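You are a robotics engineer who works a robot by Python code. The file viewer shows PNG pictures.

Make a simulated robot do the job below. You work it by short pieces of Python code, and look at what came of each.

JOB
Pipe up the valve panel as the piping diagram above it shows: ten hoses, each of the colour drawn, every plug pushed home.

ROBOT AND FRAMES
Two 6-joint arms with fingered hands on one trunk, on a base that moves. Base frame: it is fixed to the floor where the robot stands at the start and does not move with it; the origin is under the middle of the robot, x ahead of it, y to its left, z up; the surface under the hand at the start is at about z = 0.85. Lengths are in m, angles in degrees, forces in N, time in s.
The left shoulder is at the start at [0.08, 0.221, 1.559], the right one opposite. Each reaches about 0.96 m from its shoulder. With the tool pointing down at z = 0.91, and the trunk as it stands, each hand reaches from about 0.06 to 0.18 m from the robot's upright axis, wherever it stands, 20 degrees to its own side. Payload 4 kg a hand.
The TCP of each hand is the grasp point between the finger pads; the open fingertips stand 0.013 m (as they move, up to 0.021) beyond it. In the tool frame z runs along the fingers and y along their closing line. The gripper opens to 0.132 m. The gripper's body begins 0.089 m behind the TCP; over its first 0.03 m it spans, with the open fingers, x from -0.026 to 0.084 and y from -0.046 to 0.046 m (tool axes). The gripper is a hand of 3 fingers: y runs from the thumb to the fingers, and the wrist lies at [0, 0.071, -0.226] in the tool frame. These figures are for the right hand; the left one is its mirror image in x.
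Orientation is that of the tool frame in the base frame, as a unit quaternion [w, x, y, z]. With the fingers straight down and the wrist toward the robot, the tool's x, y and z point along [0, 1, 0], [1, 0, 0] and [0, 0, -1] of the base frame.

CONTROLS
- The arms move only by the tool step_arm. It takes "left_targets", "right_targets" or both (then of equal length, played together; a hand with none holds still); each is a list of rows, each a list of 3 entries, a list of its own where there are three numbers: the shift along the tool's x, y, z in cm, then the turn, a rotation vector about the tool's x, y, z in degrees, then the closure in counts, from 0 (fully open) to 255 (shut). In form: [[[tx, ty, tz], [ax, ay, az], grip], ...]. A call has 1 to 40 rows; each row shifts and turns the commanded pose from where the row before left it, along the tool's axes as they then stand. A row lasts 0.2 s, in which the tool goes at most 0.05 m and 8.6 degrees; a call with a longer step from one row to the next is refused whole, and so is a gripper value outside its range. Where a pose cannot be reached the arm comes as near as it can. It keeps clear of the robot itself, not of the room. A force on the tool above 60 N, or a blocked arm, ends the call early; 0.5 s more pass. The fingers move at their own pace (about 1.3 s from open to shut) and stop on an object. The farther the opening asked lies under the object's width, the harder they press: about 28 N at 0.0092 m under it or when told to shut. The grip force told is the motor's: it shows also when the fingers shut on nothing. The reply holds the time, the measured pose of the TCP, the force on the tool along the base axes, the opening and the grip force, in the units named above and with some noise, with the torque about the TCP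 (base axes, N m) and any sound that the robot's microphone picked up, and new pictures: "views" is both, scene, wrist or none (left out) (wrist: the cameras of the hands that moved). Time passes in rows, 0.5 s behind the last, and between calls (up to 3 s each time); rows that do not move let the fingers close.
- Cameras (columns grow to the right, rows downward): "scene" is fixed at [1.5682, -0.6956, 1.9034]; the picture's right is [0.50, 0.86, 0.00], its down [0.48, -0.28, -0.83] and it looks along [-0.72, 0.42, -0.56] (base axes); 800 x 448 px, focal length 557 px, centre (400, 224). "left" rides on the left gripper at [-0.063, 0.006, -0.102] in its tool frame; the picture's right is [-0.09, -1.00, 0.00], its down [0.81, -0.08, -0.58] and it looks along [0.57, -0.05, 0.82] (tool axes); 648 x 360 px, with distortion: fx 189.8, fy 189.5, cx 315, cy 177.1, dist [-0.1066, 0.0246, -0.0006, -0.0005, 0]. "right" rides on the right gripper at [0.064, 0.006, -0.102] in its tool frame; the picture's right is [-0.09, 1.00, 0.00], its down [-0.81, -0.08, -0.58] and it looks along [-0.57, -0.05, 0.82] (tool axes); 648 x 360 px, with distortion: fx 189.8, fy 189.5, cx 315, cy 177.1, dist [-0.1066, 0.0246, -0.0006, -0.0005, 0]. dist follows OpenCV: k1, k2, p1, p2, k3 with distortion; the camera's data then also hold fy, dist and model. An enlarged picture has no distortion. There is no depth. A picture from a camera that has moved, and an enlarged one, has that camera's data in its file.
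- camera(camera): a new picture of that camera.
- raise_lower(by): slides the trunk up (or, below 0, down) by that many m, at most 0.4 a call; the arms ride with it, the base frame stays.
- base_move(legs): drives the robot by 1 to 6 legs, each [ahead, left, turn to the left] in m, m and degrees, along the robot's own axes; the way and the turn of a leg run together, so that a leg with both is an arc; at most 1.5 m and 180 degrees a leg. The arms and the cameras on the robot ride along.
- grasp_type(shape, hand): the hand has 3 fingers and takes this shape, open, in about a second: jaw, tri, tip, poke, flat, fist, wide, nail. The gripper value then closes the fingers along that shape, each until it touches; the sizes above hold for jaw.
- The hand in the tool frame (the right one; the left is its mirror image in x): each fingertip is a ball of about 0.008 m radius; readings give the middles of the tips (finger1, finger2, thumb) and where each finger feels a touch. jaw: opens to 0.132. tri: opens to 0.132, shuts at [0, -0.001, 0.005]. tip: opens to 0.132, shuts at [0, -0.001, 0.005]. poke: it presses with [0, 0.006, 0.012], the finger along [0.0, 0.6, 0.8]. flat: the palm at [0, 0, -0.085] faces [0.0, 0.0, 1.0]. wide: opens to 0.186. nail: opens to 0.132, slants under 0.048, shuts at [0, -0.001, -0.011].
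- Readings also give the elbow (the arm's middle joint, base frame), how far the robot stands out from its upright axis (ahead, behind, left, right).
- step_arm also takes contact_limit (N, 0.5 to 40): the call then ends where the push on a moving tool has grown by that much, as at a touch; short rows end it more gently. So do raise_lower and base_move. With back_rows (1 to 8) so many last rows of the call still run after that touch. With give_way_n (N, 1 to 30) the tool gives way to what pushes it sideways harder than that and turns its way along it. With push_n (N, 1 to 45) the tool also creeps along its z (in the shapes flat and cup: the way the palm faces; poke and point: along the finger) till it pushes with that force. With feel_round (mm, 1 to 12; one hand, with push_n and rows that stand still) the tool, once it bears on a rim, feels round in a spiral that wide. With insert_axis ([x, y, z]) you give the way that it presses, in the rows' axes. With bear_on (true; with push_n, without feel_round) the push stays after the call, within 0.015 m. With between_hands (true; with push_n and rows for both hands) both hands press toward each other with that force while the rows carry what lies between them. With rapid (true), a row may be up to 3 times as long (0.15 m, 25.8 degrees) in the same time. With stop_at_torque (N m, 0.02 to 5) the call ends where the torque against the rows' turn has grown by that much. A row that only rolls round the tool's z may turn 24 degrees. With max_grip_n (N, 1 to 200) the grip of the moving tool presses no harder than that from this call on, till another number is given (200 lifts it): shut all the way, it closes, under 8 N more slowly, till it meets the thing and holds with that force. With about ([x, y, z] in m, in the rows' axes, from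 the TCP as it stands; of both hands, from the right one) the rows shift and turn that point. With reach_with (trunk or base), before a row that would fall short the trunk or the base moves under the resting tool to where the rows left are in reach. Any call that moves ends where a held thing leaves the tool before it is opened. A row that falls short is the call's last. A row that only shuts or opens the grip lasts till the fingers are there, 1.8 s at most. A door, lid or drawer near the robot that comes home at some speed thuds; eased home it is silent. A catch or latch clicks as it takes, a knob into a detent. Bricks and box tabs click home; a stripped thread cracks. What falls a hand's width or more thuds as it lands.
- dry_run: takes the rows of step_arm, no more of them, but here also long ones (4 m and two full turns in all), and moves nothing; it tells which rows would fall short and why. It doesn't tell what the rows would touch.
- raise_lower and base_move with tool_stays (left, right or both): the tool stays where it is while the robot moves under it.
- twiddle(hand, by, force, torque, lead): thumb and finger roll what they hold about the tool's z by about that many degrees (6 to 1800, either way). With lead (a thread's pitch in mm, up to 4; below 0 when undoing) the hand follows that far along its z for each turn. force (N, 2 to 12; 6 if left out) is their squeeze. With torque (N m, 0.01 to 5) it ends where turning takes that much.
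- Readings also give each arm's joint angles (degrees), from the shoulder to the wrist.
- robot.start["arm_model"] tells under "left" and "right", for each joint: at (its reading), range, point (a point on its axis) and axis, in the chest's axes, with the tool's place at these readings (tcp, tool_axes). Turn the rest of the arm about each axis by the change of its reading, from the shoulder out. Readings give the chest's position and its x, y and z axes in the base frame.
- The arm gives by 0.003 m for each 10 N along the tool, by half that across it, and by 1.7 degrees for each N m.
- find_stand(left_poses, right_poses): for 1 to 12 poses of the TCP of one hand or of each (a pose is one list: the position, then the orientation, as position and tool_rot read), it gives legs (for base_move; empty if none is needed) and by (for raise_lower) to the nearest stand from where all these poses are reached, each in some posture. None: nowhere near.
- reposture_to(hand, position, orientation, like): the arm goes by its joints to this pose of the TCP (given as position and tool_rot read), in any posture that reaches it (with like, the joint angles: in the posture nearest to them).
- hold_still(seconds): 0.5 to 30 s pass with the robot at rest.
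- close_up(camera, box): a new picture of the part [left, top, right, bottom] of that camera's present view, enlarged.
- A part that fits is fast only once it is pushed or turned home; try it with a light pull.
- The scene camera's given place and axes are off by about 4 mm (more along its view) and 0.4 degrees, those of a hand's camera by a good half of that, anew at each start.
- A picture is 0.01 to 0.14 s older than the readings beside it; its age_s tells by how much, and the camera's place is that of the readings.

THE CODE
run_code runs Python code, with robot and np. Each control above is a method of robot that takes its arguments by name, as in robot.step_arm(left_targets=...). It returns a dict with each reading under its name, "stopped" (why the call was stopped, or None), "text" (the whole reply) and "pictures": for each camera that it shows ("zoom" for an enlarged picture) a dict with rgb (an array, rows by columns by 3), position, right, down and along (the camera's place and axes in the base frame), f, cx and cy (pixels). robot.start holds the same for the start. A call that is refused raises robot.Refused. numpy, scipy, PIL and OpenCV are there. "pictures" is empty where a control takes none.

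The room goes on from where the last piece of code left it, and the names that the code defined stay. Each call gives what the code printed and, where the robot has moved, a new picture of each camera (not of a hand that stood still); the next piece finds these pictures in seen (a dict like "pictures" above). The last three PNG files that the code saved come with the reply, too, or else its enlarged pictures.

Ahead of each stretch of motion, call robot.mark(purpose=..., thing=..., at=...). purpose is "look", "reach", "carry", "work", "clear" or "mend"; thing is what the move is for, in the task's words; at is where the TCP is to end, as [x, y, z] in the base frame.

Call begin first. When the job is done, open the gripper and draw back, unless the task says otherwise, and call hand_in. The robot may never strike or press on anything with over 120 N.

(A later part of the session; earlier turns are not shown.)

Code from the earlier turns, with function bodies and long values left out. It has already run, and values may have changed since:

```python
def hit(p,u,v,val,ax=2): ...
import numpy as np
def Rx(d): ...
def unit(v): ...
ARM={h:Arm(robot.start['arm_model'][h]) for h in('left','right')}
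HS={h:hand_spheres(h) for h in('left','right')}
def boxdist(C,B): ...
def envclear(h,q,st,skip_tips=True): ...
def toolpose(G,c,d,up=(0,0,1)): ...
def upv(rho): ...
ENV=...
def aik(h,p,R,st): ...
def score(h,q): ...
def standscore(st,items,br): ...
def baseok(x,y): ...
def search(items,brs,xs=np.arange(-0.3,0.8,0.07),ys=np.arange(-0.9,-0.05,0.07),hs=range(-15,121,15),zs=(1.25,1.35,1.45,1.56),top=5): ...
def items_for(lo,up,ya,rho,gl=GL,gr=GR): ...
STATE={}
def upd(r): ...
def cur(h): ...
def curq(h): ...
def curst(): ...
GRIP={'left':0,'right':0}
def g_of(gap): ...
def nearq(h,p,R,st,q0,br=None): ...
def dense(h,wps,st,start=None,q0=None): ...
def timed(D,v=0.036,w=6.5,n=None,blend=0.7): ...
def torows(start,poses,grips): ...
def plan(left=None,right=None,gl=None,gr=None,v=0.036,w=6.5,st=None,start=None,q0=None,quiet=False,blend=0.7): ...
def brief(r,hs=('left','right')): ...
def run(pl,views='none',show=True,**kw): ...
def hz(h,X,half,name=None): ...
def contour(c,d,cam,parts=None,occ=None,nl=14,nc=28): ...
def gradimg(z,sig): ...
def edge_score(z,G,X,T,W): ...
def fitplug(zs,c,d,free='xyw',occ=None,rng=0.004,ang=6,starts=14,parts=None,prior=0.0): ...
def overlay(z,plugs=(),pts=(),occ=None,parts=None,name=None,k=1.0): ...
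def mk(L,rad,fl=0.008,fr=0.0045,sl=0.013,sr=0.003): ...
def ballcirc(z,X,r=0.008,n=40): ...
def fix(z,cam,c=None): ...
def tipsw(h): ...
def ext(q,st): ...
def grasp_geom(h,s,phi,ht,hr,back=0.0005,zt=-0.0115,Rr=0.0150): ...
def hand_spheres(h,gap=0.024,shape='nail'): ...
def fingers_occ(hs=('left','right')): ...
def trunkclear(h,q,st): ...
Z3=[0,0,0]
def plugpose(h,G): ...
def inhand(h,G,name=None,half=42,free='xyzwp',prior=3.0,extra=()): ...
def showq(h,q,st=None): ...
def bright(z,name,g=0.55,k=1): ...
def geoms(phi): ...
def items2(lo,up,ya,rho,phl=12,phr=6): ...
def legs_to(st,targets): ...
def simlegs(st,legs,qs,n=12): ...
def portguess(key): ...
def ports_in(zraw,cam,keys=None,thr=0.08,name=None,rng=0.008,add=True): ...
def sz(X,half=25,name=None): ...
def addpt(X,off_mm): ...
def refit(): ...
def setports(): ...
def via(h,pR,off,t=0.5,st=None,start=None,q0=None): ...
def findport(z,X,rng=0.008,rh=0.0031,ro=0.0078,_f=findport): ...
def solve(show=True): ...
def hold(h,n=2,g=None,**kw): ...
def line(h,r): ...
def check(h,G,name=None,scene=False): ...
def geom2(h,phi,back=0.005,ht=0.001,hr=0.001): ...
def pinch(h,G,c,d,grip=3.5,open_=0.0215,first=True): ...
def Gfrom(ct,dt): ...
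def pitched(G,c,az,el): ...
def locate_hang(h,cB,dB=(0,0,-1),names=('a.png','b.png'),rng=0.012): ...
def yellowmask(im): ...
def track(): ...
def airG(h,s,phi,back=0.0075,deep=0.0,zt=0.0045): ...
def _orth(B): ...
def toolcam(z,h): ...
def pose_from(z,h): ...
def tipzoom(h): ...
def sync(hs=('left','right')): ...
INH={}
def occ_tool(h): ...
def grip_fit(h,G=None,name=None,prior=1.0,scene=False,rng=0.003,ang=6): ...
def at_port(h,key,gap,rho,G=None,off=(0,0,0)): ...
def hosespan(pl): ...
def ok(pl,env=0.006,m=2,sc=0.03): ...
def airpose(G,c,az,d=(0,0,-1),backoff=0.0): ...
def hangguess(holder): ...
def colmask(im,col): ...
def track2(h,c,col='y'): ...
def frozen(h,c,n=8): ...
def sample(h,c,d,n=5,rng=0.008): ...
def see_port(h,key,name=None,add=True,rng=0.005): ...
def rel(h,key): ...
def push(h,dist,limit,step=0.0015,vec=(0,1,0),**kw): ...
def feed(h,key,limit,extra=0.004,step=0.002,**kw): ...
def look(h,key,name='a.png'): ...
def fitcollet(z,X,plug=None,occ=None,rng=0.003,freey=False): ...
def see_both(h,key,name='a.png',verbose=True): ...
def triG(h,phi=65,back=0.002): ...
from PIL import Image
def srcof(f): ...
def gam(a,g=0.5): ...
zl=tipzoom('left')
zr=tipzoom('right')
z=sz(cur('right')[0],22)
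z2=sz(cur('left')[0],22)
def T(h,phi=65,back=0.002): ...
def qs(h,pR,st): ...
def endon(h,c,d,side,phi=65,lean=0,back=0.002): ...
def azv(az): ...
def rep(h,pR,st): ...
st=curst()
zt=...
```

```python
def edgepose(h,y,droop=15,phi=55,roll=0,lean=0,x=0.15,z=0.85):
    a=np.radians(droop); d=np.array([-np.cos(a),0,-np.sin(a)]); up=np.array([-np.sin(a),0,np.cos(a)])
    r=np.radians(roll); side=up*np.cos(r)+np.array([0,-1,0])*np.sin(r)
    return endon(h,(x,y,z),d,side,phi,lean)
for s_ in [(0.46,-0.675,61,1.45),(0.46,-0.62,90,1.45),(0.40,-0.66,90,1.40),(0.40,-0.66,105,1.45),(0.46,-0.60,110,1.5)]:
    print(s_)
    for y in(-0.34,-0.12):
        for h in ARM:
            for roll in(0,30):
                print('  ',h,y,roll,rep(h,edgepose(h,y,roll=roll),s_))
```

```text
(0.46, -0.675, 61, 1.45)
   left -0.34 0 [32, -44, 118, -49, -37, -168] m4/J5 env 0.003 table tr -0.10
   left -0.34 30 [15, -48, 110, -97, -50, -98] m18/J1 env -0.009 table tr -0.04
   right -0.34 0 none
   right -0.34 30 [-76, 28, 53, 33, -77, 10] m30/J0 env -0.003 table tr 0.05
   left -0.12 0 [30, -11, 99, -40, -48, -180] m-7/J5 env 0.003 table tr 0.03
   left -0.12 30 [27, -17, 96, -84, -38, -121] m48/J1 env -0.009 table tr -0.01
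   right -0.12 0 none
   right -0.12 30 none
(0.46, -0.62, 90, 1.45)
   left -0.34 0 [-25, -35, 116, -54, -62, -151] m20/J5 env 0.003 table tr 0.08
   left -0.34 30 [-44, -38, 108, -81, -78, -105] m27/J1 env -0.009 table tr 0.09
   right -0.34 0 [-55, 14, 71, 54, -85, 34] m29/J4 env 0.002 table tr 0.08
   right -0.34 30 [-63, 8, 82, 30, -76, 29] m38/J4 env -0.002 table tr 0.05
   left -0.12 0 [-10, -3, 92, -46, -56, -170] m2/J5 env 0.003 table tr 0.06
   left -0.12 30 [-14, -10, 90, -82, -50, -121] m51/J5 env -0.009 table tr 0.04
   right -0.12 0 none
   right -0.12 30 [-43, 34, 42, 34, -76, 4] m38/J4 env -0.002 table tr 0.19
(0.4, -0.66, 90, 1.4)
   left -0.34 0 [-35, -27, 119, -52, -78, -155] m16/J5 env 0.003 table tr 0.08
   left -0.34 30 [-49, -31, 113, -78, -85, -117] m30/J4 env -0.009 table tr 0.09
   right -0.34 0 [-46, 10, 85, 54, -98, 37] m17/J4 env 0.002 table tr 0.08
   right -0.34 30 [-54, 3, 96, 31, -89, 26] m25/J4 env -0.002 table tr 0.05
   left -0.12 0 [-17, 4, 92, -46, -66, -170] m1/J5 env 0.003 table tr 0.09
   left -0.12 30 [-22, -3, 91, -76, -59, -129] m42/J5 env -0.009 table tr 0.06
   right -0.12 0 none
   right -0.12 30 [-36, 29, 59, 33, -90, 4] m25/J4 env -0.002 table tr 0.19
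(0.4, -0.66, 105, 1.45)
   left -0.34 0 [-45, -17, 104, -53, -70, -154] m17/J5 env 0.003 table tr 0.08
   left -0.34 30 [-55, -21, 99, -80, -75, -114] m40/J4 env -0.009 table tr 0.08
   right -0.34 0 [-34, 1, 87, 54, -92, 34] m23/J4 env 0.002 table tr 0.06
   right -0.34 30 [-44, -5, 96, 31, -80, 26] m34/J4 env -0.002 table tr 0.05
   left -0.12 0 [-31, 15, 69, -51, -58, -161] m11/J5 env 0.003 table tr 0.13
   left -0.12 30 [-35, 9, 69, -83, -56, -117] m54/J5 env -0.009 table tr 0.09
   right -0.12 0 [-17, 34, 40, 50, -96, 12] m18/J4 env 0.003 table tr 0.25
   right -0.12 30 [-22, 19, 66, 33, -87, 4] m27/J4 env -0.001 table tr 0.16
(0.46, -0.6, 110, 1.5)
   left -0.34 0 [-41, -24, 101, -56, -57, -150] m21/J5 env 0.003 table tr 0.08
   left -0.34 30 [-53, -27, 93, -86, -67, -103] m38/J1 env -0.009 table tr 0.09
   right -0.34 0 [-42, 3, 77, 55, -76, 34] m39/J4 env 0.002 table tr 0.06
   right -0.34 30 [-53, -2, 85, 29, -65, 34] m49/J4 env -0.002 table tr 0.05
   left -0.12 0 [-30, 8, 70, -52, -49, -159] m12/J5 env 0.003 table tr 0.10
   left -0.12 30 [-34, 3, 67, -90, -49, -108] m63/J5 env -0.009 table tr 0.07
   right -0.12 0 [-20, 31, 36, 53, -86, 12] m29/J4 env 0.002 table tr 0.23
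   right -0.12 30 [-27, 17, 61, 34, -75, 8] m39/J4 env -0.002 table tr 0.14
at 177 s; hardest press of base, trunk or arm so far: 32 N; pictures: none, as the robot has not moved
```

```python
for h in ARM: HS[h]=hand_spheres(h,0.03,'jaw')
sync(); p,R=cur('left')
for dz in(0.04,0.05,0.06):
    q=aik('left',p+[0,-0.045,-dz],R,curst())[0]; print(dz,envclear('left',q,curst()))
HS['left']=hand_spheres('left',0.012,'jaw')
pl=plan(left=[(p+[0,-0.025,-0.003],R,'l'),(p+[-0.005,-0.045,-0.05],R,'l')],v=0.016)
ok(pl,env=0.002)
robot.mark(purpose='mend',thing='yellow hose plug tilted at port 10',at=(p+[-0.005,-0.045,-0.05]).tolist())
r=run(pl,max_grip_n=3)
r=hold('left',1,g_of(0.04)); line('left',r)
z=sz(p+[0,-0.08,-0.03],45,'a.png')
```

```text
0.04 (np.float64(0.02216594784394822), 15, 'table')
0.05 (np.float64(0.012165931650324213), 15, 'table')
0.06 (np.float64(0.002165915352911562), 15, 'table')
left 7 rows {'margin': (22.7, 1, 'J4'), 'env': (0.014, 0, 0, 'L9'), 'trunk': 0.14, 'jump': 2} end [ -9.  12.  91.  -3. -86. -42.]
arm-arm (0.114, 2)
left [0.7061, -0.0337, 0.9356] F [-0.3, 0.5, -0.5] M [0.04, 0.04, -0.03] gap 0.0024 grip 2.6 q [-6.8, 16.6, 0.0, 92.8, -2.5, -92.2, -44.0]
t 177.9 stopped stopped in row 4 (left hand): the held thing left the tool; the commanded pose is now the measured one st [ 0.458 -0.675 60.869  1.399] ['right_touch: [[0.0072, 0.0066, 0.0036], [-0.0107, 0.0071, 0.0057], [-0.002, -0.0047, 0.0036]]', 'heard: thud', 'hardest press of base, trunk or arm so far: 32 N', 'stopped in row 4 (left hand): the held thing left the tool; the commanded pose is now the measured one']
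left t 179.2 F [0.1, -0.06, 0.07] M [0.0, 0.04, -0.02] gap 0.0384 grip 0.1 tips [[-0.0127, 0.0283, 0.0062], [0.0125, 0.0283, 0.0056], [0.0004, -0.029, 0.003]] touch None  []
at 180 s; hardest press of base, trunk or arm so far: 32 N; pictures: scene, left, a.png
```

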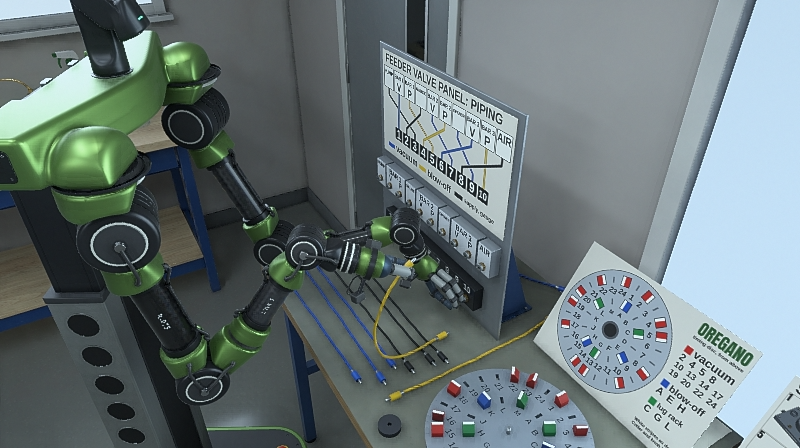

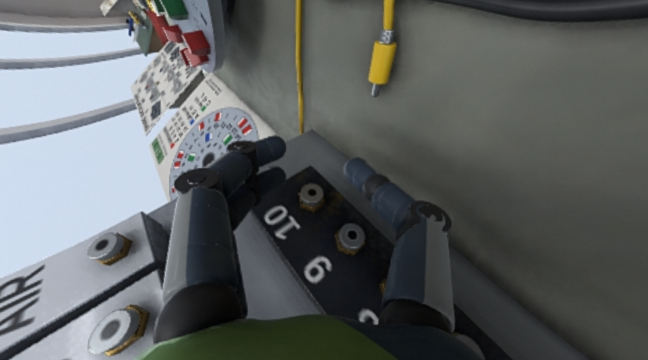

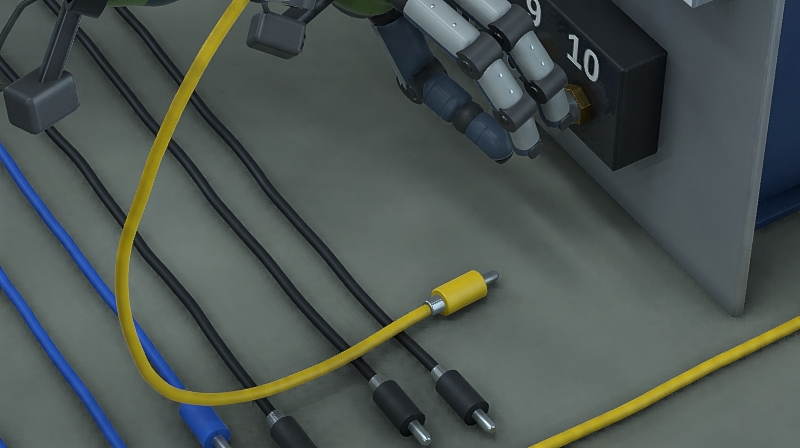

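```python
sync(); print(STATE['right_fingertips'],STATE['right_finger_gap'])
grip_fit('right',name='a.png')
z=fix(sz((0.735,-0.08,0.857),20),'scene'); u=hit.__code__.co_varnames; print(u)
cB,dB,s_=fitplug([z,fix(hz('left',(0.735,-0.08,0.857),45),'left')],(0.735,-0.08,0.8575),(0,1,0),'xyw',rng=0.02,ang=15,starts=30); print(cB,dB,s_)
overlay(z,[(cB,dB)],name='b.png')
st=curst(); s2=(*st[:3],1.50)
for az in(90,100,110,120):
    for el in (60,75,90):
        pR=pitched(INH['right'],(0.715,-0.125,1.355),az,el); print(az,el,rep('right',pR,s2))
for az in(90,105):
    for lean in(-10,-20):
        print(az,lean,rep('left',endon('left',(0.72,-0.09,0.876),unit((0,0.2,-1)),-azv(az),lean=lean),s2))
```

```text
[[0.012, 0.0097, 0.0043], [-0.012, 0.0131, 0.005], [0.0001, -0.011, 0.0028]] 0.0096
right in hand [-11.6   1.    8.8] pitch 23.6 yaw -13.7 score 0.84
('p', 'u', 'v', 'val', 'ax', 'o', 'd')
[ 0.7287 -0.0777  0.8575] [-0.1364  0.9906  0.    ] 0.49563912120731113
90 60 [-35, 8, 128, -57, -57, -69] m18/J2 env 0.176 panel tr 0.09
90 75 [-35, 3, 121, -78, -45, -39] m25/J2 env 0.172 panel tr 0.07
90 90 [-35, 3, 111, -105, -45, -3] m35/J2 env 0.164 panel tr 0.07
100 60 [-29, 6, 130, -39, -48, -80] m17/J2 env 0.173 panel tr 0.09
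100 75 [-29, 2, 123, -63, -33, -46] m24/J2 env 0.171 panel tr 0.07
100 90 [-30, 2, 113, -103, -31, 2] m34/J2 env 0.167 panel tr 0.07
110 60 [-22, 7, 129, -16, -43, -94] m17/J2 env 0.168 panel tr 0.10
110 75 [-22, 2, 123, -36, -22, -66] m24/J2 env 0.167 panel tr 0.08
110 90 [-24, 2, 113, -103, -17, 10] m34/J2 env 0.165 panel tr 0.07
120 60 [-15, 9, 127, 8, -41, -111] m20/J2 env 0.163 panel tr 0.12
120 75 [-16, 4, 120, 8, -18, -103] m26/J2 env 0.162 panel tr 0.09
120 90 [-19, 3, 111, -132, -4, 46] m31/J3 env 0.160 panel tr 0.09
90 -10 [-30, 24, 54, -44, -91, -17] m23/J4 env 0.026 table tr 0.18
90 -20 [-27, 17, 65, -41, -83, -22] m31/J4 env 0.027 table tr 0.14
105 -10 [-30, 31, 45, -38, -96, -2] m18/J4 env 0.026 table tr 0.21
105 -20 [-29, 21, 59, -38, -90, -6] m25/J4 env 0.025 table tr 0.16
at 180 s; hardest press of base, trunk or arm so far: 32 N; pictures: a.png, b.png
```

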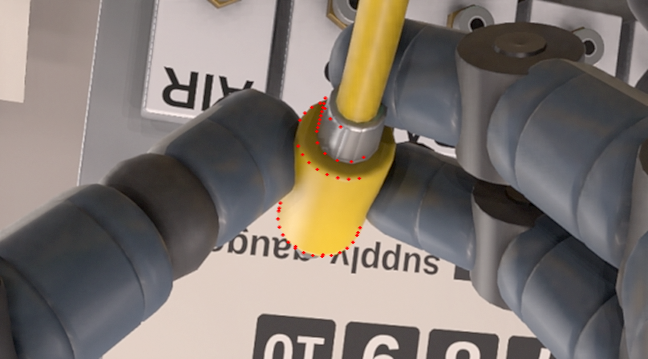

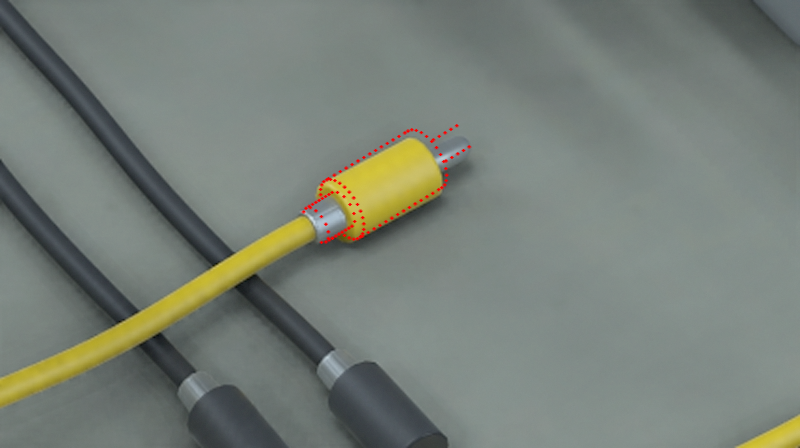

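```python
HS['left']=hand_spheres('left',0.04,'jaw'); HS['right']=hand_spheres('right',0.012,'jaw')
dzT=0.10
pT=pitched(INH['right'],(0.722,-0.125,1.345-dzT),100,75)
gp=endon('left',(0.727,-0.075,0.876),unit((0,0.3,-1)),-azv(95),lean=-10)
print(rep('left',gp,s2),gp[1].round(2))
wait=(gp[0]+np.array([-0.03,-0.10,0.03])+[0,0,0.0],gp[1])
print(rep('left',wait,s2))
p,R=cur('left')
w1=(wait[0]+[-0.035,0.0,0.0],wait[1],'j')
pl=plan(left=[(p+[-0.025,-0.03,0.012],R,'l'),w1],right=[(pT[0],pT[1],'j')],v=0.025,w=5)
print(cur('left')[0],w1[0])
```

```text
[-31, 29, 45, -47, -90, -6] m25/J4 env 0.027 table tr 0.20 [[-0.08  0.99  0.14]
 [ 0.74 -0.03  0.67]
 [ 0.66  0.16 -0.73]]
[-40, 13, 74, -46, -105, -9] m9/J4 env 0.057 table tr 0.10
left 14 rows {'margin': (-1.5, 13, 'J4'), 'env': (0.025, 0, 15, 'L8'), 'trunk': 0.083, 'jump': 5} end [ -38.    8.   98.  -51. -117.  -25.]
right 14 rows {'margin': (9.1, 0, 'J2'), 'env': (0.172, 12, 7, 'blocks'), 'trunk': 0.069, 'jump': 6} end [-28.   1. 122. -64. -31. -45.]
arm-arm (-0.008, 13)
[ 0.7065 -0.0334  0.9352] [ 0.6589 -0.1785  0.9108]
at 180 s; hardest press of base, trunk or arm so far: 32 N; pictures: none, as the robot has not moved
```

```python
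pT=pitched(INH['right'],(0.722,-0.125,1.345),100,75)
pr,Rr_=cur('right'); p,R=cur('left')
stt={'right':(pr+[0,0,0.10],Rr_)}
q0={'left':aik('left',p,R,s2)[0]}
wait=(gp[0]+np.array([-0.045,-0.075,0.035]),gp[1],'j')
pl=plan(left=[(p+[-0.025,-0.03,0.005],R,'l'),wait],right=[(pT[0],pT[1],'j')],v=0.02,w=4.5,st=s2,start=stt,q0=q0); ok(pl)
robot.mark(purpose='mend',thing='yellow hose: lift it till the loose plug stands on its tip',at=pT[0].tolist())
r=upd(robot.raise_lower(by=1.50-curst()[3],tool_stays='left')); brief(r); sync()
p,R=cur('left')
pl=plan(left=[(p+[-0.025,-0.03,0.005],R,'l'),wait],right=[(pT[0],pT[1],'j')],v=0.02,w=4.5); ok(pl)
r=run(pl)
z=sz((0.725,-0.08,0.89),35,'a.png')
```

```text
left 15 rows {'margin': (11.4, 14, 'J4'), 'env': (0.025, 0, 15, 'L8'), 'trunk': 0.105, 'jump': 4} end [ -36.   12.   76.  -47. -104.  -13.]
right 15 rows {'margin': (9.1, 0, 'J2'), 'env': (0.173, 14, 14, 'panel'), 'trunk': 0.069, 'jump': 5} end [-28.   1. 122. -64. -31. -44.]
arm-arm (0.088, 14)
left [0.7059, -0.034, 0.9356] F [-0.1, 0.6, -0.7] M [0.0, -0.02, 0.01] gap 0.0386 grip 0.0 q [-6.8, 15.2, 0.0, 78.1, -2.6, -76.2, -43.3]
right [0.7661, -0.2106, 1.2561] F [-0.7, -0.6, 0.2] M [0.01, 0.01, 0.01] gap 0.0096 grip 10.3 q [-21.5, 3.1, 0.0, 139.4, -23.3, -73.7, -108.7]
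t 181.9 stopped None st [ 0.458 -0.674 60.869  1.498] ['right_touch: [[0.0066, 0.0065, 0.0024], [-0.0102, 0.007, 0.0048], [-0.0018, -0.0055, 0.0029]]', 'hardest press of base, trunk or arm so far: 32 N']
left 15 rows {'margin': (11.0, 14, 'J4'), 'env': (0.025, 0, 15, 'L8'), 'trunk': 0.105, 'jump': 4} end [ -36.   12.   77.  -47. -104.  -13.]
right 15 rows {'margin': (8.7, 0, 'J2'), 'env': (0.173, 14, 14, 'panel'), 'trunk': 0.069, 'jump': 5} end [-28.   1. 122. -63. -31. -45.]
arm-arm (0.088, 14)
left [0.6793, -0.1544, 0.9151] F [-0.1, 0.4, 1.3] M [0.02, 0.0, -0.04] gap 0.0386 grip 0.0 q [-36.4, 11.1, 0.0, 77.9, -46.5, -104.4, -12.8]
right [0.7268, -0.1303, 1.3345] F [0.1, -0.6, -0.9] M [0.03, 0.01, 0.03] gap 0.0096 grip 10.7 q [-28.5, 0.9, 0.0, 123.0, -64.1, -32.0, -44.8]
t 186.3 stopped None st [ 0.459 -0.675 60.869  1.497] ['right_touch: [[0.0065, 0.008, 0.0032], [-0.0104, 0.0064, 0.0047], [-0.002, -0.005, 0.0028]]', 'hardest press of base, trunk or arm so far: 32 N']
at 186 s; hardest press of base, trunk or arm so far: 32 N; pictures: scene, right, left, a.png
```

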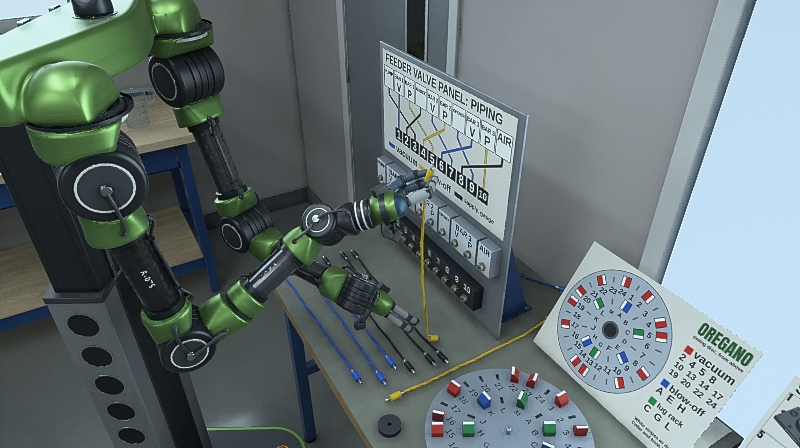

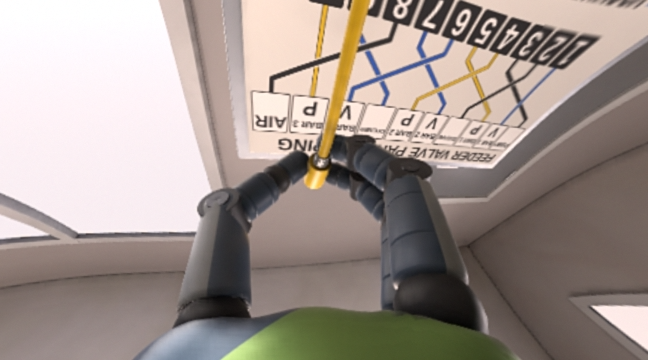

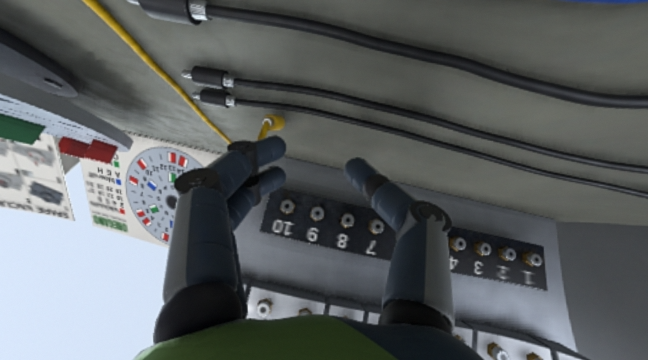

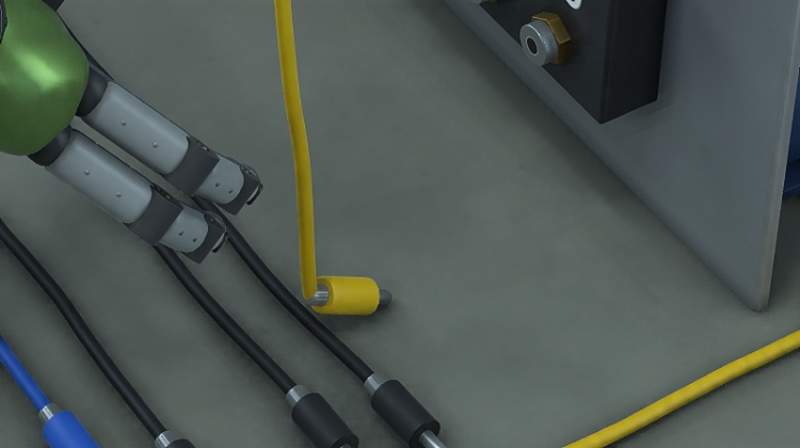

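```python
sync()
zs=fix(sz((0.727,-0.085,0.87),20),'scene'); zq=fix(hz('left',(0.727,-0.085,0.87),28),'left')
best_=None
for el in(20,35,50):
    for y in(-0.095,-0.085,-0.075):
        d0=np.array([0,np.cos(np.radians(el)),-np.sin(np.radians(el))])
        c_,d_,s_=fitplug([zs,zq],(0.727,y,0.853+0.0258*np.sin(np.radians(el))),d0,'xyzwp',occ=fingers_occ(('left',)),rng=0.008,ang=12,starts=14)
        if best_ is None or s_>best_[2]: best_=(c_,d_,s_)
print(best_, best_[0]+0.0258*best_[1]); overlay(zs,[best_[:2]],name='a.png'); overlay(zq,[best_[:2]],name='b.png')
print(plugpose('right',INH['right'])[:2])
```

```text
(array([ 0.7305, -0.1077,  0.865 ]), array([-0.0319,  0.8614, -0.5069]), np.float64(0.637393170280465)) [ 0.7297 -0.0855  0.8519]
(array([ 0.7222, -0.1249,  1.3464]), array([-0.0449,  0.2526,  0.9665]))
at 186 s; hardest press of base, trunk or arm so far: 32 N; pictures: a.png, b.png
```

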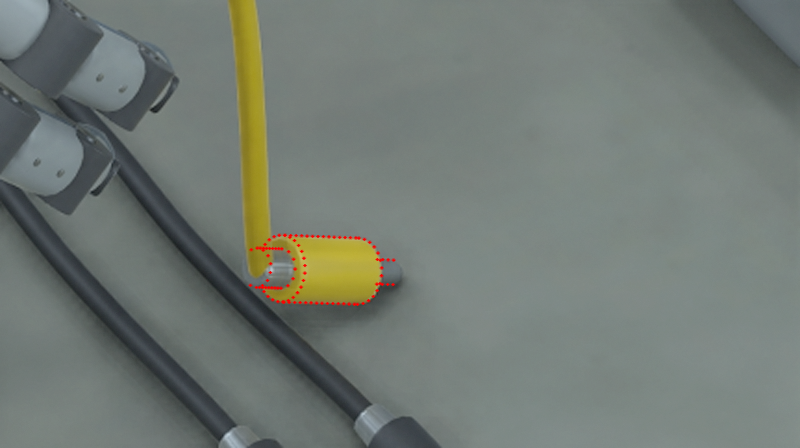

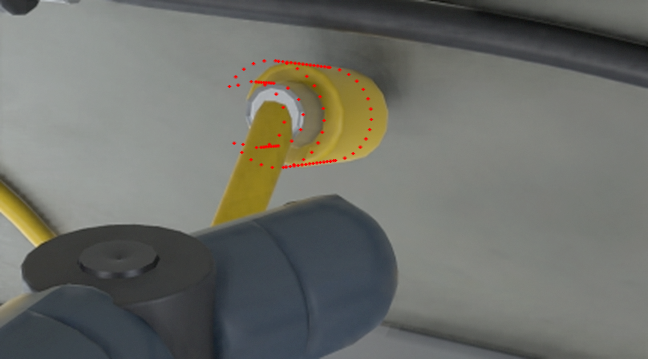

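```python
def zpose(h,c,z,side,back=0.003,yo=0.0022):
    """tool z along z, camera towards side, plug centre c on the tripod's axis"""
    z=unit(z); s=np.array(side,float); s=unit(s-z*(s@z)); x=s if h=='right' else -s; R=np.stack([x,np.cross(z,x),z],1)
    return np.array(c)-R@np.array([0,yo,0.0045+back]),R
def dirv(az,el): a,e=np.radians([az,el]); return np.array([np.cos(a)*np.cos(e),np.sin(a)*np.cos(e),np.sin(e)])
cG=np.array([0.730,-0.096,0.875]); zG=dirv(88,-52)
for side in((0,-1,0),(0.5,-1,-0.6),(1,-1,-0.6)):
    gp=zpose('left',cG,zG,side); print(side,rep('left',gp,curst()))
gp=zpose('left',cG,zG,(0.3,-1,-0.6))
pr,Rr_=cur('right'); pre=(gp[0]-0.04*zG,gp[1],'l')
pl=plan(left=[pre],right=[(pr+[0.003,0.008,0.018],Rr_,'l')],v=0.014,w=4); ok(pl)
robot.mark(purpose='reach',thing='yellow hose plug, end-on',at=gp[0].tolist())
r=run(pl); sync()
def locate2(h,c,d,rng=0.008,ang=12,half=34,names=('a.png','b.png'),scene=True,prior=0.3):
    zq=fix(hz(h,c,half),h); zs=[zq]+([fix(sz(c,20),'scene')] if scene else []); occ=fingers_occ((h,))
    c_,d_,s_=fitplug(zs,c,d,'xyzwp',occ=occ,rng=rng,ang=ang,starts=24,prior=prior); print('plug',c_,d_,round(s_,2))
    for z,n in zip(zs,names): overlay(z,[(c_,d_)],occ=occ,name=n)
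    return c_,d_
cB,dB=locate2('left',cG,dirv(92,-62))
```

```text
(0, -1, 0) [-33, 34, 37, -46, -96, -8] m18/J4 env 0.024 table tr 0.21
(0.5, -1, -0.6) [-31, 33, 41, -32, -98, 8] m17/J4 env 0.023 table tr 0.22
(1, -1, -0.6) [-29, 32, 46, -22, -97, 19] m17/J4 env 0.018 table tr 0.21
left 7 rows {'margin': (8.4, 4, 'J4'), 'env': (0.058, 6, 14, 'table'), 'trunk': 0.107, 'jump': 5} end [ -34.   28.   54.  -38. -106.   -3.]
right 7 rows {'margin': (24.3, 6, 'J2'), 'env': (0.164, 6, 14, 'panel'), 'trunk': 0.07, 'jump': 1} end [-27.   4. 123. -59. -33. -50.]
arm-arm (0.089, 0)
left [0.7281, -0.1257, 0.9136] F [-0.2, 0.0, 0.7] M [0.04, 0.02, 0.01] gap 0.0387 grip 0.0 q [-34.3, 27.3, 0.0, 55.9, -38.0, -107.2, -2.6]
right [0.7302, -0.1224, 1.3504] F [0.2, 0.6, -0.1] M [0.01, 0.02, 0.01] gap 0.0096 grip 9.8 q [-28.1, 3.3, 0.0, 123.5, -59.8, -32.9, -49.6]
t 188.1 stopped None st [ 0.461 -0.675 60.869  1.497] ['right_touch: [[0.0068, 0.0079, 0.0023], [-0.0101, 0.0065, 0.0051], [-0.0018, -0.005, 0.0025]]', 'hardest press of base, trunk or arm so far: 32 N']
plug [ 0.7399 -0.0951  0.885 ] [-0.3082  0.3218 -0.8952] 0.31
at 188 s; hardest press of base, trunk or arm so far: 32 N; pictures: scene, right, left, a.png, b.png
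```

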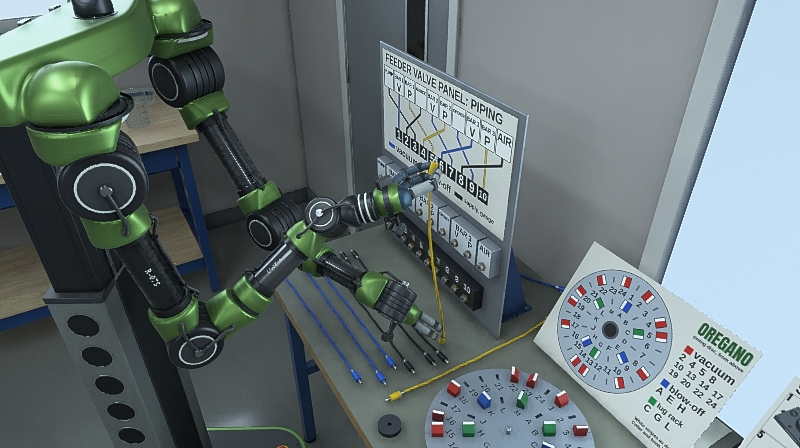

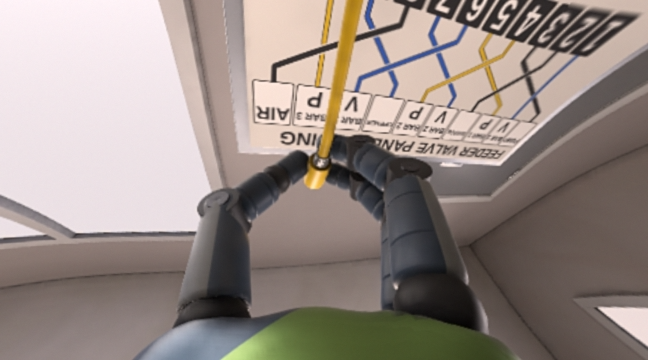

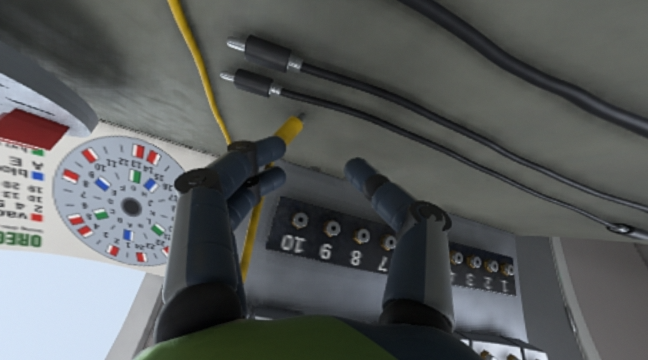

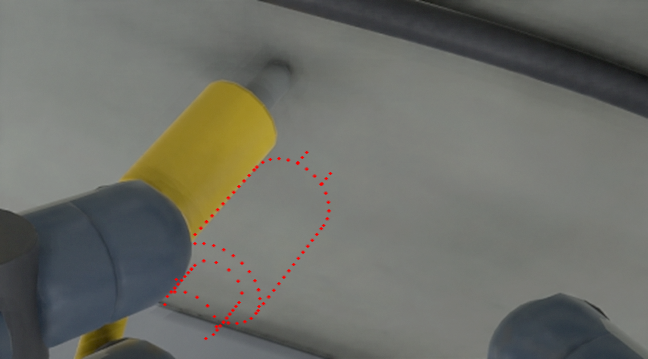

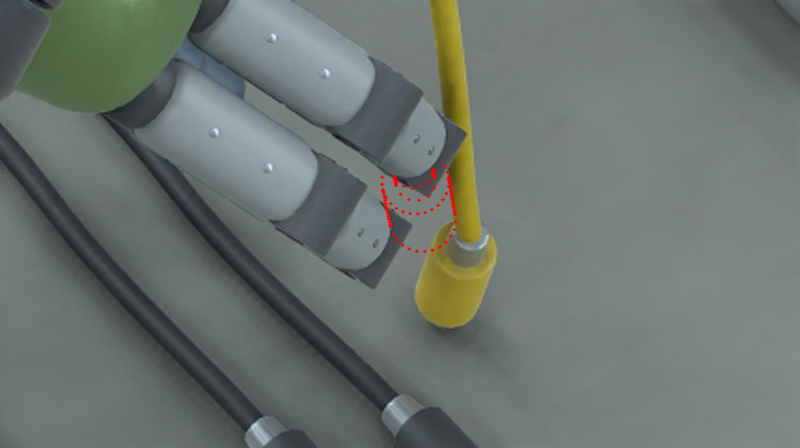

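```python
print(frozen('left',cG))
zq=fix(hz('left',cG+[0.008,0.008,0],34),'left'); zs=fix(sz(cG,20),'scene'); occ=fingers_occ(('left',))
tip=np.array([0.730,-0.0855,0.852]); best_=None
for az in(150,180,210):
    for el in(-50,-65):
        d0=dirv(az,el)
        c_,d_,s_=fitplug([zs,zq],tip-0.0258*d0,d0,'xyzwp',occ=occ,rng=0.008,ang=12,starts=14)
        if best_ is None or s_>best_[2]: best_=(c_,d_,s_)
print(best_, best_[0]+0.0258*best_[1]); overlay(zs,[best_[:2]],name='a.png'); overlay(zq,[best_[:2]],name='b.png')
print(tipsw('left'))
```

```text
True
(array([ 0.7508, -0.0917,  0.8702]), array([-0.3407,  0.0991, -0.9349]), np.float64(0.7176685277745709)) [ 0.742  -0.0892  0.8461]
[[ 0.7578 -0.1264  0.9053]
 [ 0.7514 -0.1075  0.9207]
 [ 0.699  -0.1291  0.9057]]
at 188 s; hardest press of base, trunk or arm so far: 32 N; pictures: a.png, b.png
```

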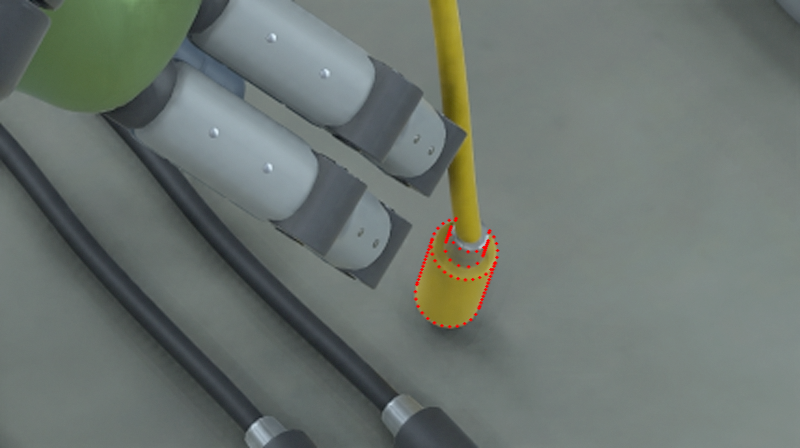

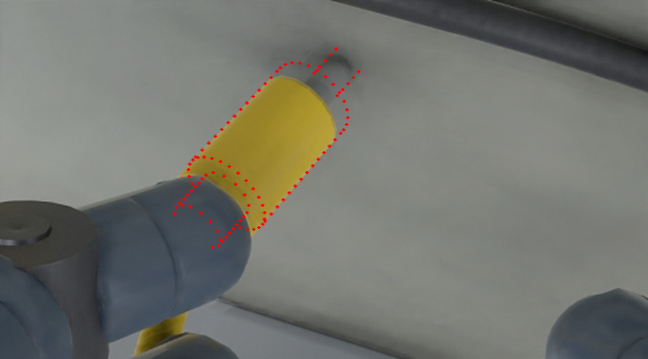

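```python
c_,d_,s_=fitplug([zq],best_[0]+[0,0,0.004],best_[1],'xyzwp',occ=occ,rng=0.005,ang=8,starts=24,prior=0.3); print(c_,d_,s_,c_+0.0258*d_)
overlay(zq,[(c_,d_)],name='a.png')
print(hit(zq,335,66,0.851))
c2,d2,s2_=fitplug([zs],best_[0]+[0,0,0.004],best_[1],'xyzwp',rng=0.005,ang=8,starts=24,prior=0.3); print(c2,d2,s2_,c2+0.0258*d2)
im=overlay(zs,[(c_,d_)],pts=[tipsw('left')],name='b.png')
```

```text
[ 0.7521 -0.0918  0.8736] [-0.317   0.1746 -0.9322] 0.9015563780009642 [ 0.7439 -0.0873  0.8496]
[ 0.7442 -0.0919  0.851 ]
[ 0.752  -0.0926  0.8715] [-0.3353  0.09   -0.9378] 0.8094037959216446 [ 0.7433 -0.0903  0.8473]
at 188 s; hardest press of base, trunk or arm so far: 32 N; pictures: a.png, b.png
```

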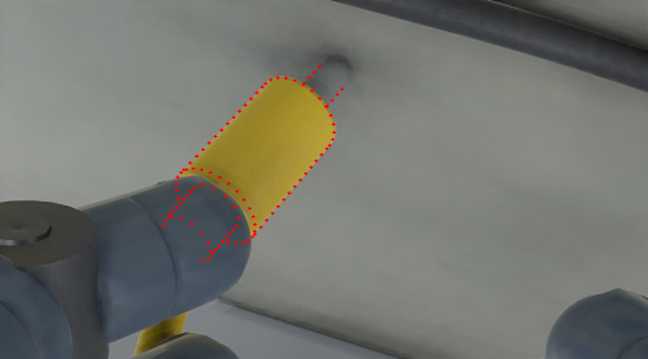

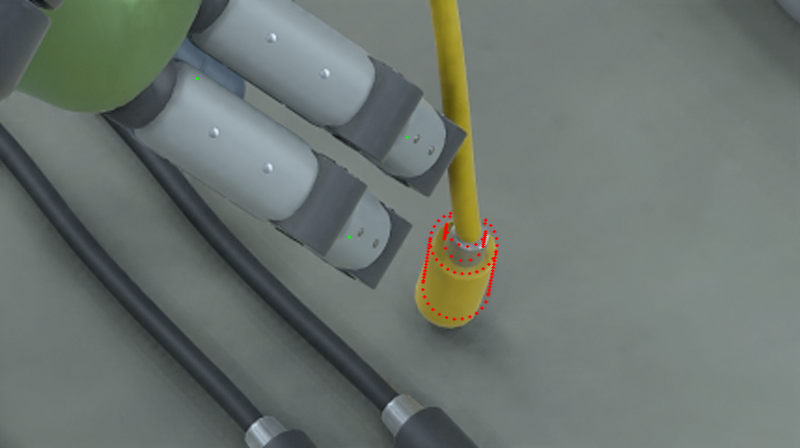

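```python
cB=np.array([0.7515,-0.0925,0.8742]); dB=unit([-0.32,0.13,-0.94])
zG=dirv(96,-57); gp=zpose('left',cB,zG,(0.2,-1,-0.6),back=0.002); print(rep('left',gp,curst()),gp[1].T@dB)
p,R=cur('left')
pl=plan(left=[(p+[0.02,-0.003,0],R,'l'),(gp[0]-0.02*zG,gp[1],'l'),(gp[0],gp[1],'l')],v=0.012,w=3,blend=0.5); ok(pl)
r=run(pl); sync()
zt=tipzoom('left'); Image.fromarray(zt['rgb']).save('a.png')
c_,d_=locate2('left',cB,dB,rng=0.004,ang=8,names=('a.png','b.png'),scene=False); p,R=cur('left'); print(R.T@(c_-p),R.T@d_)
```

```text
none [-0.3495 -0.3332  0.8757]
left 9 rows {'margin': (-999, 8, 'reach'), 'env': (0.047, 4, 7, 'table'), 'trunk': 0.186, 'jump': 9} end [ -34.   40.   33.  -37. -102.   -1.]
arm-arm (0.042, 4)
Traceback (most recent call last):
  File "code102", line 4, in <module>
    pl=plan(left=[(p+[0.02,-0.003,0],R,'l'),(gp[0]-0.02*zG,gp[1],'l'),(gp[0],gp[1],'l')],v=0.012,w=3,blend=0.5); ok(pl)
                                                                                                                 ~~^^^^
  File "code65", line 5, in ok
    for h in pl['rows']: assert pl['rep'][h]['env'][0]>env and pl['rep'][h]['margin'][0]>m and pl['rep'][h]['jump']<25,pl['rep']
                                ^^^^^^^^^^^^^^^^^^^^^^^^^^^^^^^^^^^^^^^^^^^^^^^^^^^^^^^^^^^^^^^^^^^^^^^^^^^^^^^^^^^^^^
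AssertionError: {'left': {'margin': (-999, 8, 'reach'), 'env': (0.047, 4, 7, 'table'), 'trunk': 0.186, 'jump': 9}}
at 188 s; hardest press of base, trunk or arm so far: 32 N; pictures: none, as the robot has not moved
```

```python
st=curst(); out=[]
for az in(80,88,96,104):
    for el in(-48,-53,-58,-63):
        for sx in(-0.6,-0.3,0,0.3,0.6,1.2):
            zG=dirv(az,el); gp=zpose('left',cB,zG,(sx,-1,-0.6),back=0.002); s=aik('left',*gp,st)
            if s and ARM['left'].margin(s[0]).min()>3 and s[0][2]>28:
                t=gp[1].T@dB; out.append((round(t[2],3),az,el,sx,t.round(2),np.round(s[0])))
for o in sorted(out,key=lambda o:-o[0])[:14]: print(o)
```

```text
(np.float64(0.89), 88, -63, -0.6, array([-0.43, -0.15,  0.89]), array([-32.,  40.,  28., -54., -88., -34.]))
(np.float64(0.869), 80, -63, -0.6, array([-0.45, -0.2 ,  0.87]), array([-32.,  34.,  39., -53., -88., -38.]))
(np.float64(0.869), 80, -63, -0.3, array([-0.39, -0.3 ,  0.87]), array([-31.,  37.,  36., -46., -91., -28.]))
(np.float64(0.869), 80, -63, 0, array([-0.31, -0.39,  0.87]), array([-30.,  39.,  33., -38., -94., -18.]))
(np.float64(0.869), 80, -63, 0.3, array([-0.2 , -0.45,  0.87]), array([-28.,  40.,  32., -30., -95.,  -7.]))
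(np.float64(0.869), 80, -63, 0.6, array([-0.1 , -0.49,  0.87]), array([-27.,  40.,  33., -22., -96.,   2.]))
(np.float64(0.869), 80, -63, 1.2, array([ 0.07, -0.49,  0.87]), array([-25.,  38.,  37., -11., -96.,  15.]))
(np.float64(0.859), 88, -58, 1.2, array([-0.03, -0.51,  0.86]), array([-27.,  40.,  33., -15., -94.,  21.]))
(np.float64(0.834), 80, -58, -0.6, array([-0.52, -0.18,  0.83]), array([-33.,  32.,  40., -56., -87., -34.]))
(np.float64(0.834), 80, -58, -0.3, array([-0.47, -0.29,  0.83]), array([-32.,  35.,  37., -49., -91., -24.]))
(np.float64(0.834), 80, -58, 0, array([-0.38, -0.4 ,  0.83]), array([-31.,  36.,  36., -41., -93., -14.]))
(np.float64(0.834), 80, -58, 0.3, array([-0.27, -0.48,  0.83]), array([-30.,  37.,  37., -32., -95.,  -4.]))
(np.float64(0.834), 80, -58, 0.6, array([-0.16, -0.53,  0.83]), array([-28.,  36.,  39., -25., -95.,   5.]))
(np.float64(0.834), 80, -58, 1.2, array([ 0.02, -0.55,  0.83]), array([-26.,  35.,  43., -14., -95.,  17.]))
at 188 s; hardest press of base, trunk or arm so far: 32 N; pictures: none, as the robot has not moved
```

```python
zG=dirv(80,-62); gp=zpose('left',cB,zG,(-0.25,-1,-0.6),back=0.002); print(rep('left',gp,curst()),gp[1].T@dB)
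p,R=cur('left')
pl=plan(left=[(p+[0.02,0.0,-0.002],R,'l'),(gp[0]-0.018*zG,gp[1],'l'),(gp[0],gp[1],'l')],v=0.012,w=4,blend=0.5); ok(pl)
r=run(pl); sync()
c_,d_=locate2('left',cB,dB,rng=0.004,ang=8,names=('a.png','b.png'),scene=False); p,R=cur('left'); print(R.T@(c_-p),R.T@d_)
z=sz(cB,20,'b.png')
```

```text
[-31, 37, 36, -46, -91, -26] m23/J4 env 0.023 table tr 0.23 [-0.3966 -0.3137  0.8627]
left 13 rows {'margin': (8.5, 0, 'J4'), 'env': (0.023, 12, 7, 'table'), 'trunk': 0.187, 'jump': 4} end [-31.  37.  36. -46. -91. -26.]
arm-arm (0.067, 12)
left [0.7511, -0.0941, 0.8811] F [0.7, -0.8, 0.6] M [0.0, 0.0, -0.02] gap 0.0387 grip 0.1 q [-31.4, 36.4, 0.0, 35.5, -45.8, -91.6, -25.5]
t 192.1 stopped None st [ 0.46  -0.675 60.869  1.5  ] ['right_touch: [[0.0061, 0.0081, 0.0026], [-0.0095, 0.007, 0.0052], [-0.0021, -0.0053, 0.0028]]', 'hardest press of base, trunk or arm so far: 32 N']
plug [ 0.7605 -0.0984  0.8739] [ 0.0495  0.0547 -0.9973] 0.71
[-0.0066  0.012   0.0047] [-0.4118  0.0669  0.9088]
at 192 s; hardest press of base, trunk or arm so far: 32 N; pictures: scene, left, a.png, b.png
```

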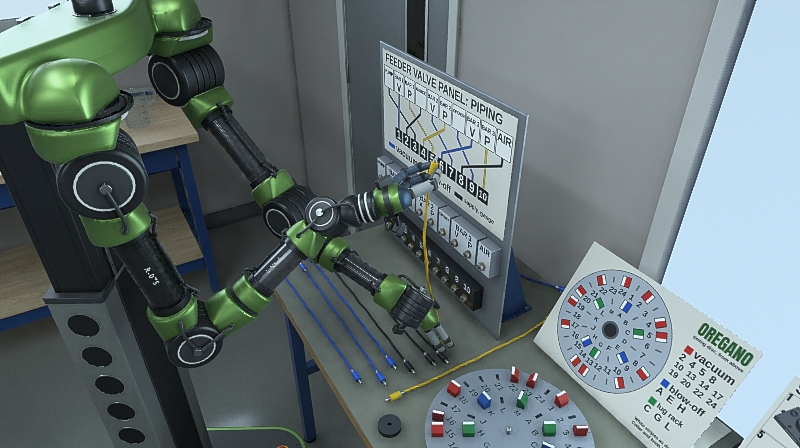

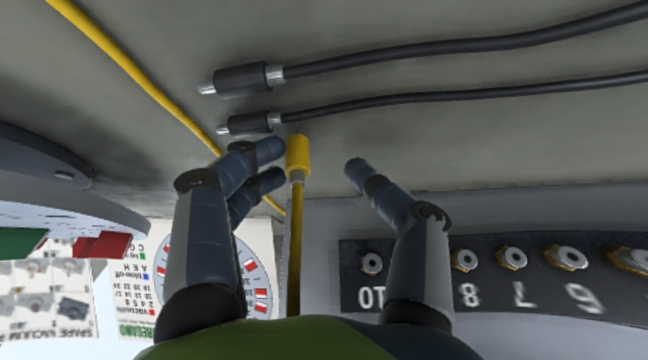

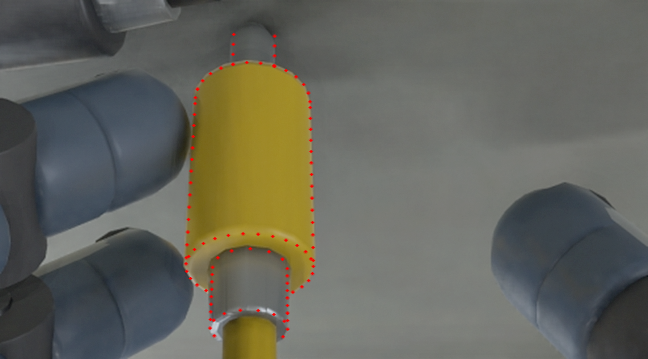

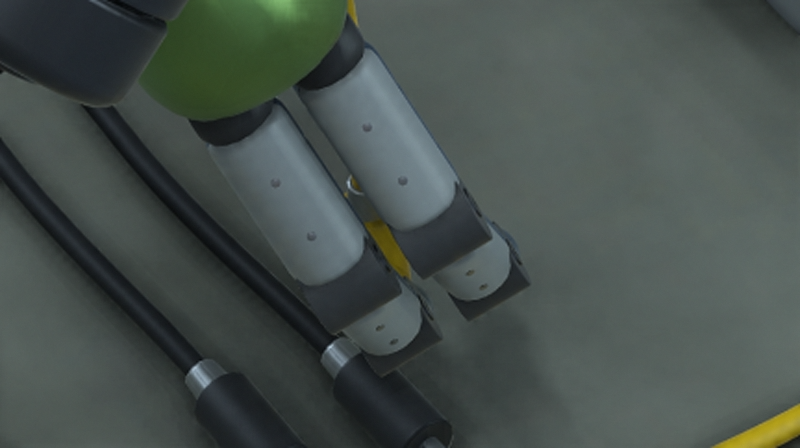

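```python
def intool(h,ct,dt,rng=0.006,ang=10,name='a.png',box=(225,120,405,220),prior=0.3,starts=20):
    zraw=robot.close_up(camera=h,box=list(box))['pictures']['zoom']; zt=toolcam(zraw,h); occ=occ_tool(h)
    c_,d_,s_=fitplug([zt],np.array(ct,float),unit(dt),'xyzwp',occ=occ,rng=rng,ang=ang,prior=prior,starts=starts)
    print(h,'in tool',(c_*1e3).round(1),'dir',d_.round(3),'score',round(s_,2))
    if name: overlay(zt,[(c_,d_)],occ=occ,name=name)
    return c_,d_,s_
print(frozen('left',cB))
ct,dt,_=intool('left',(-0.0066,0.012,0.0047),(-0.41,0.07,0.91))
print(frozen('left',cB))
ct,dt,_=intool('left',ct,dt,name='b.png')
```

```text
True
left in tool [-7.4 12.   3.5] dir [-0.402  0.065  0.913] score 0.77
True
left in tool [-7.2 12.   3.7] dir [-0.402  0.066  0.913] score 0.76
at 192 s; hardest press of base, trunk or arm so far: 32 N; pictures: a.png, b.png
```

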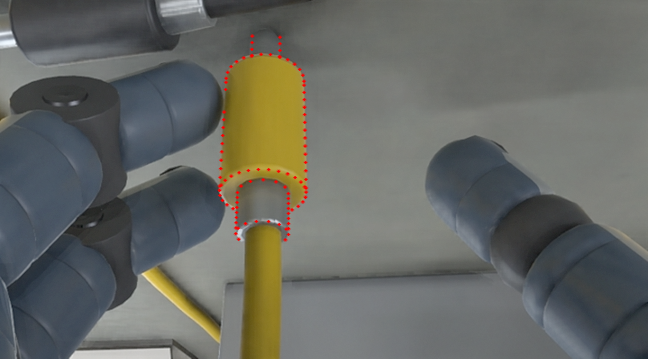

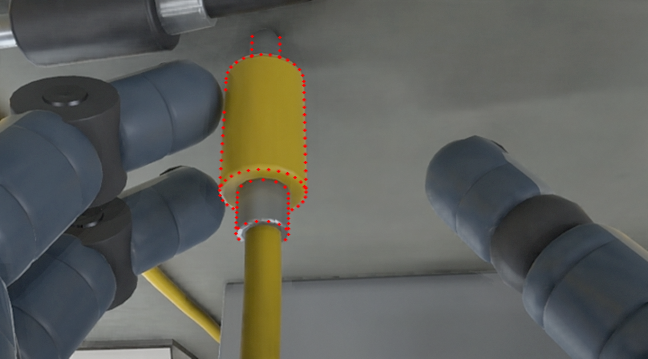

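```python
def tshift(h,v,n=2,g=None,**kw):
    if g is not None: GRIP[h]=g
    rows=[[(np.array(v,float)*100/n).round(4).tolist(),Z3,GRIP[h]]]*n
    return upd(robot.step_arm(**{h+'_targets':rows},**kw))
r=tshift('left',(-0.0068,0.009,-0.0035),3,g_of(0.03))
r=hold('left',1,255,max_grip_n=15); line('left',r)
ct,dt,_=intool('left',(0,0.002,0.006),(-0.25,0,0.95),ang=14)
z=sz(cB,30,'b.png')
```

```text
left t 195.3 F [-0.22, -0.1, 0.26] M [0.03, -0.01, 0.02] gap 0.0061 grip 15.1 tips [[-0.0114, 0.0129, 0.0062], [0.0118, 0.0024, 0.0021], [0.0003, -0.0088, 0.0029]] touch [[-0.0094, 0.0088, 0.0045], None, [-0.0038, -0.004, 0.0033]]  []
left in tool [-3.1  3.7  4.6] dir [-0.172 -0.219  0.96 ] score 0.77
at 196 s; hardest press of base, trunk or arm so far: 32 N; pictures: scene, left, a.png, b.png
```

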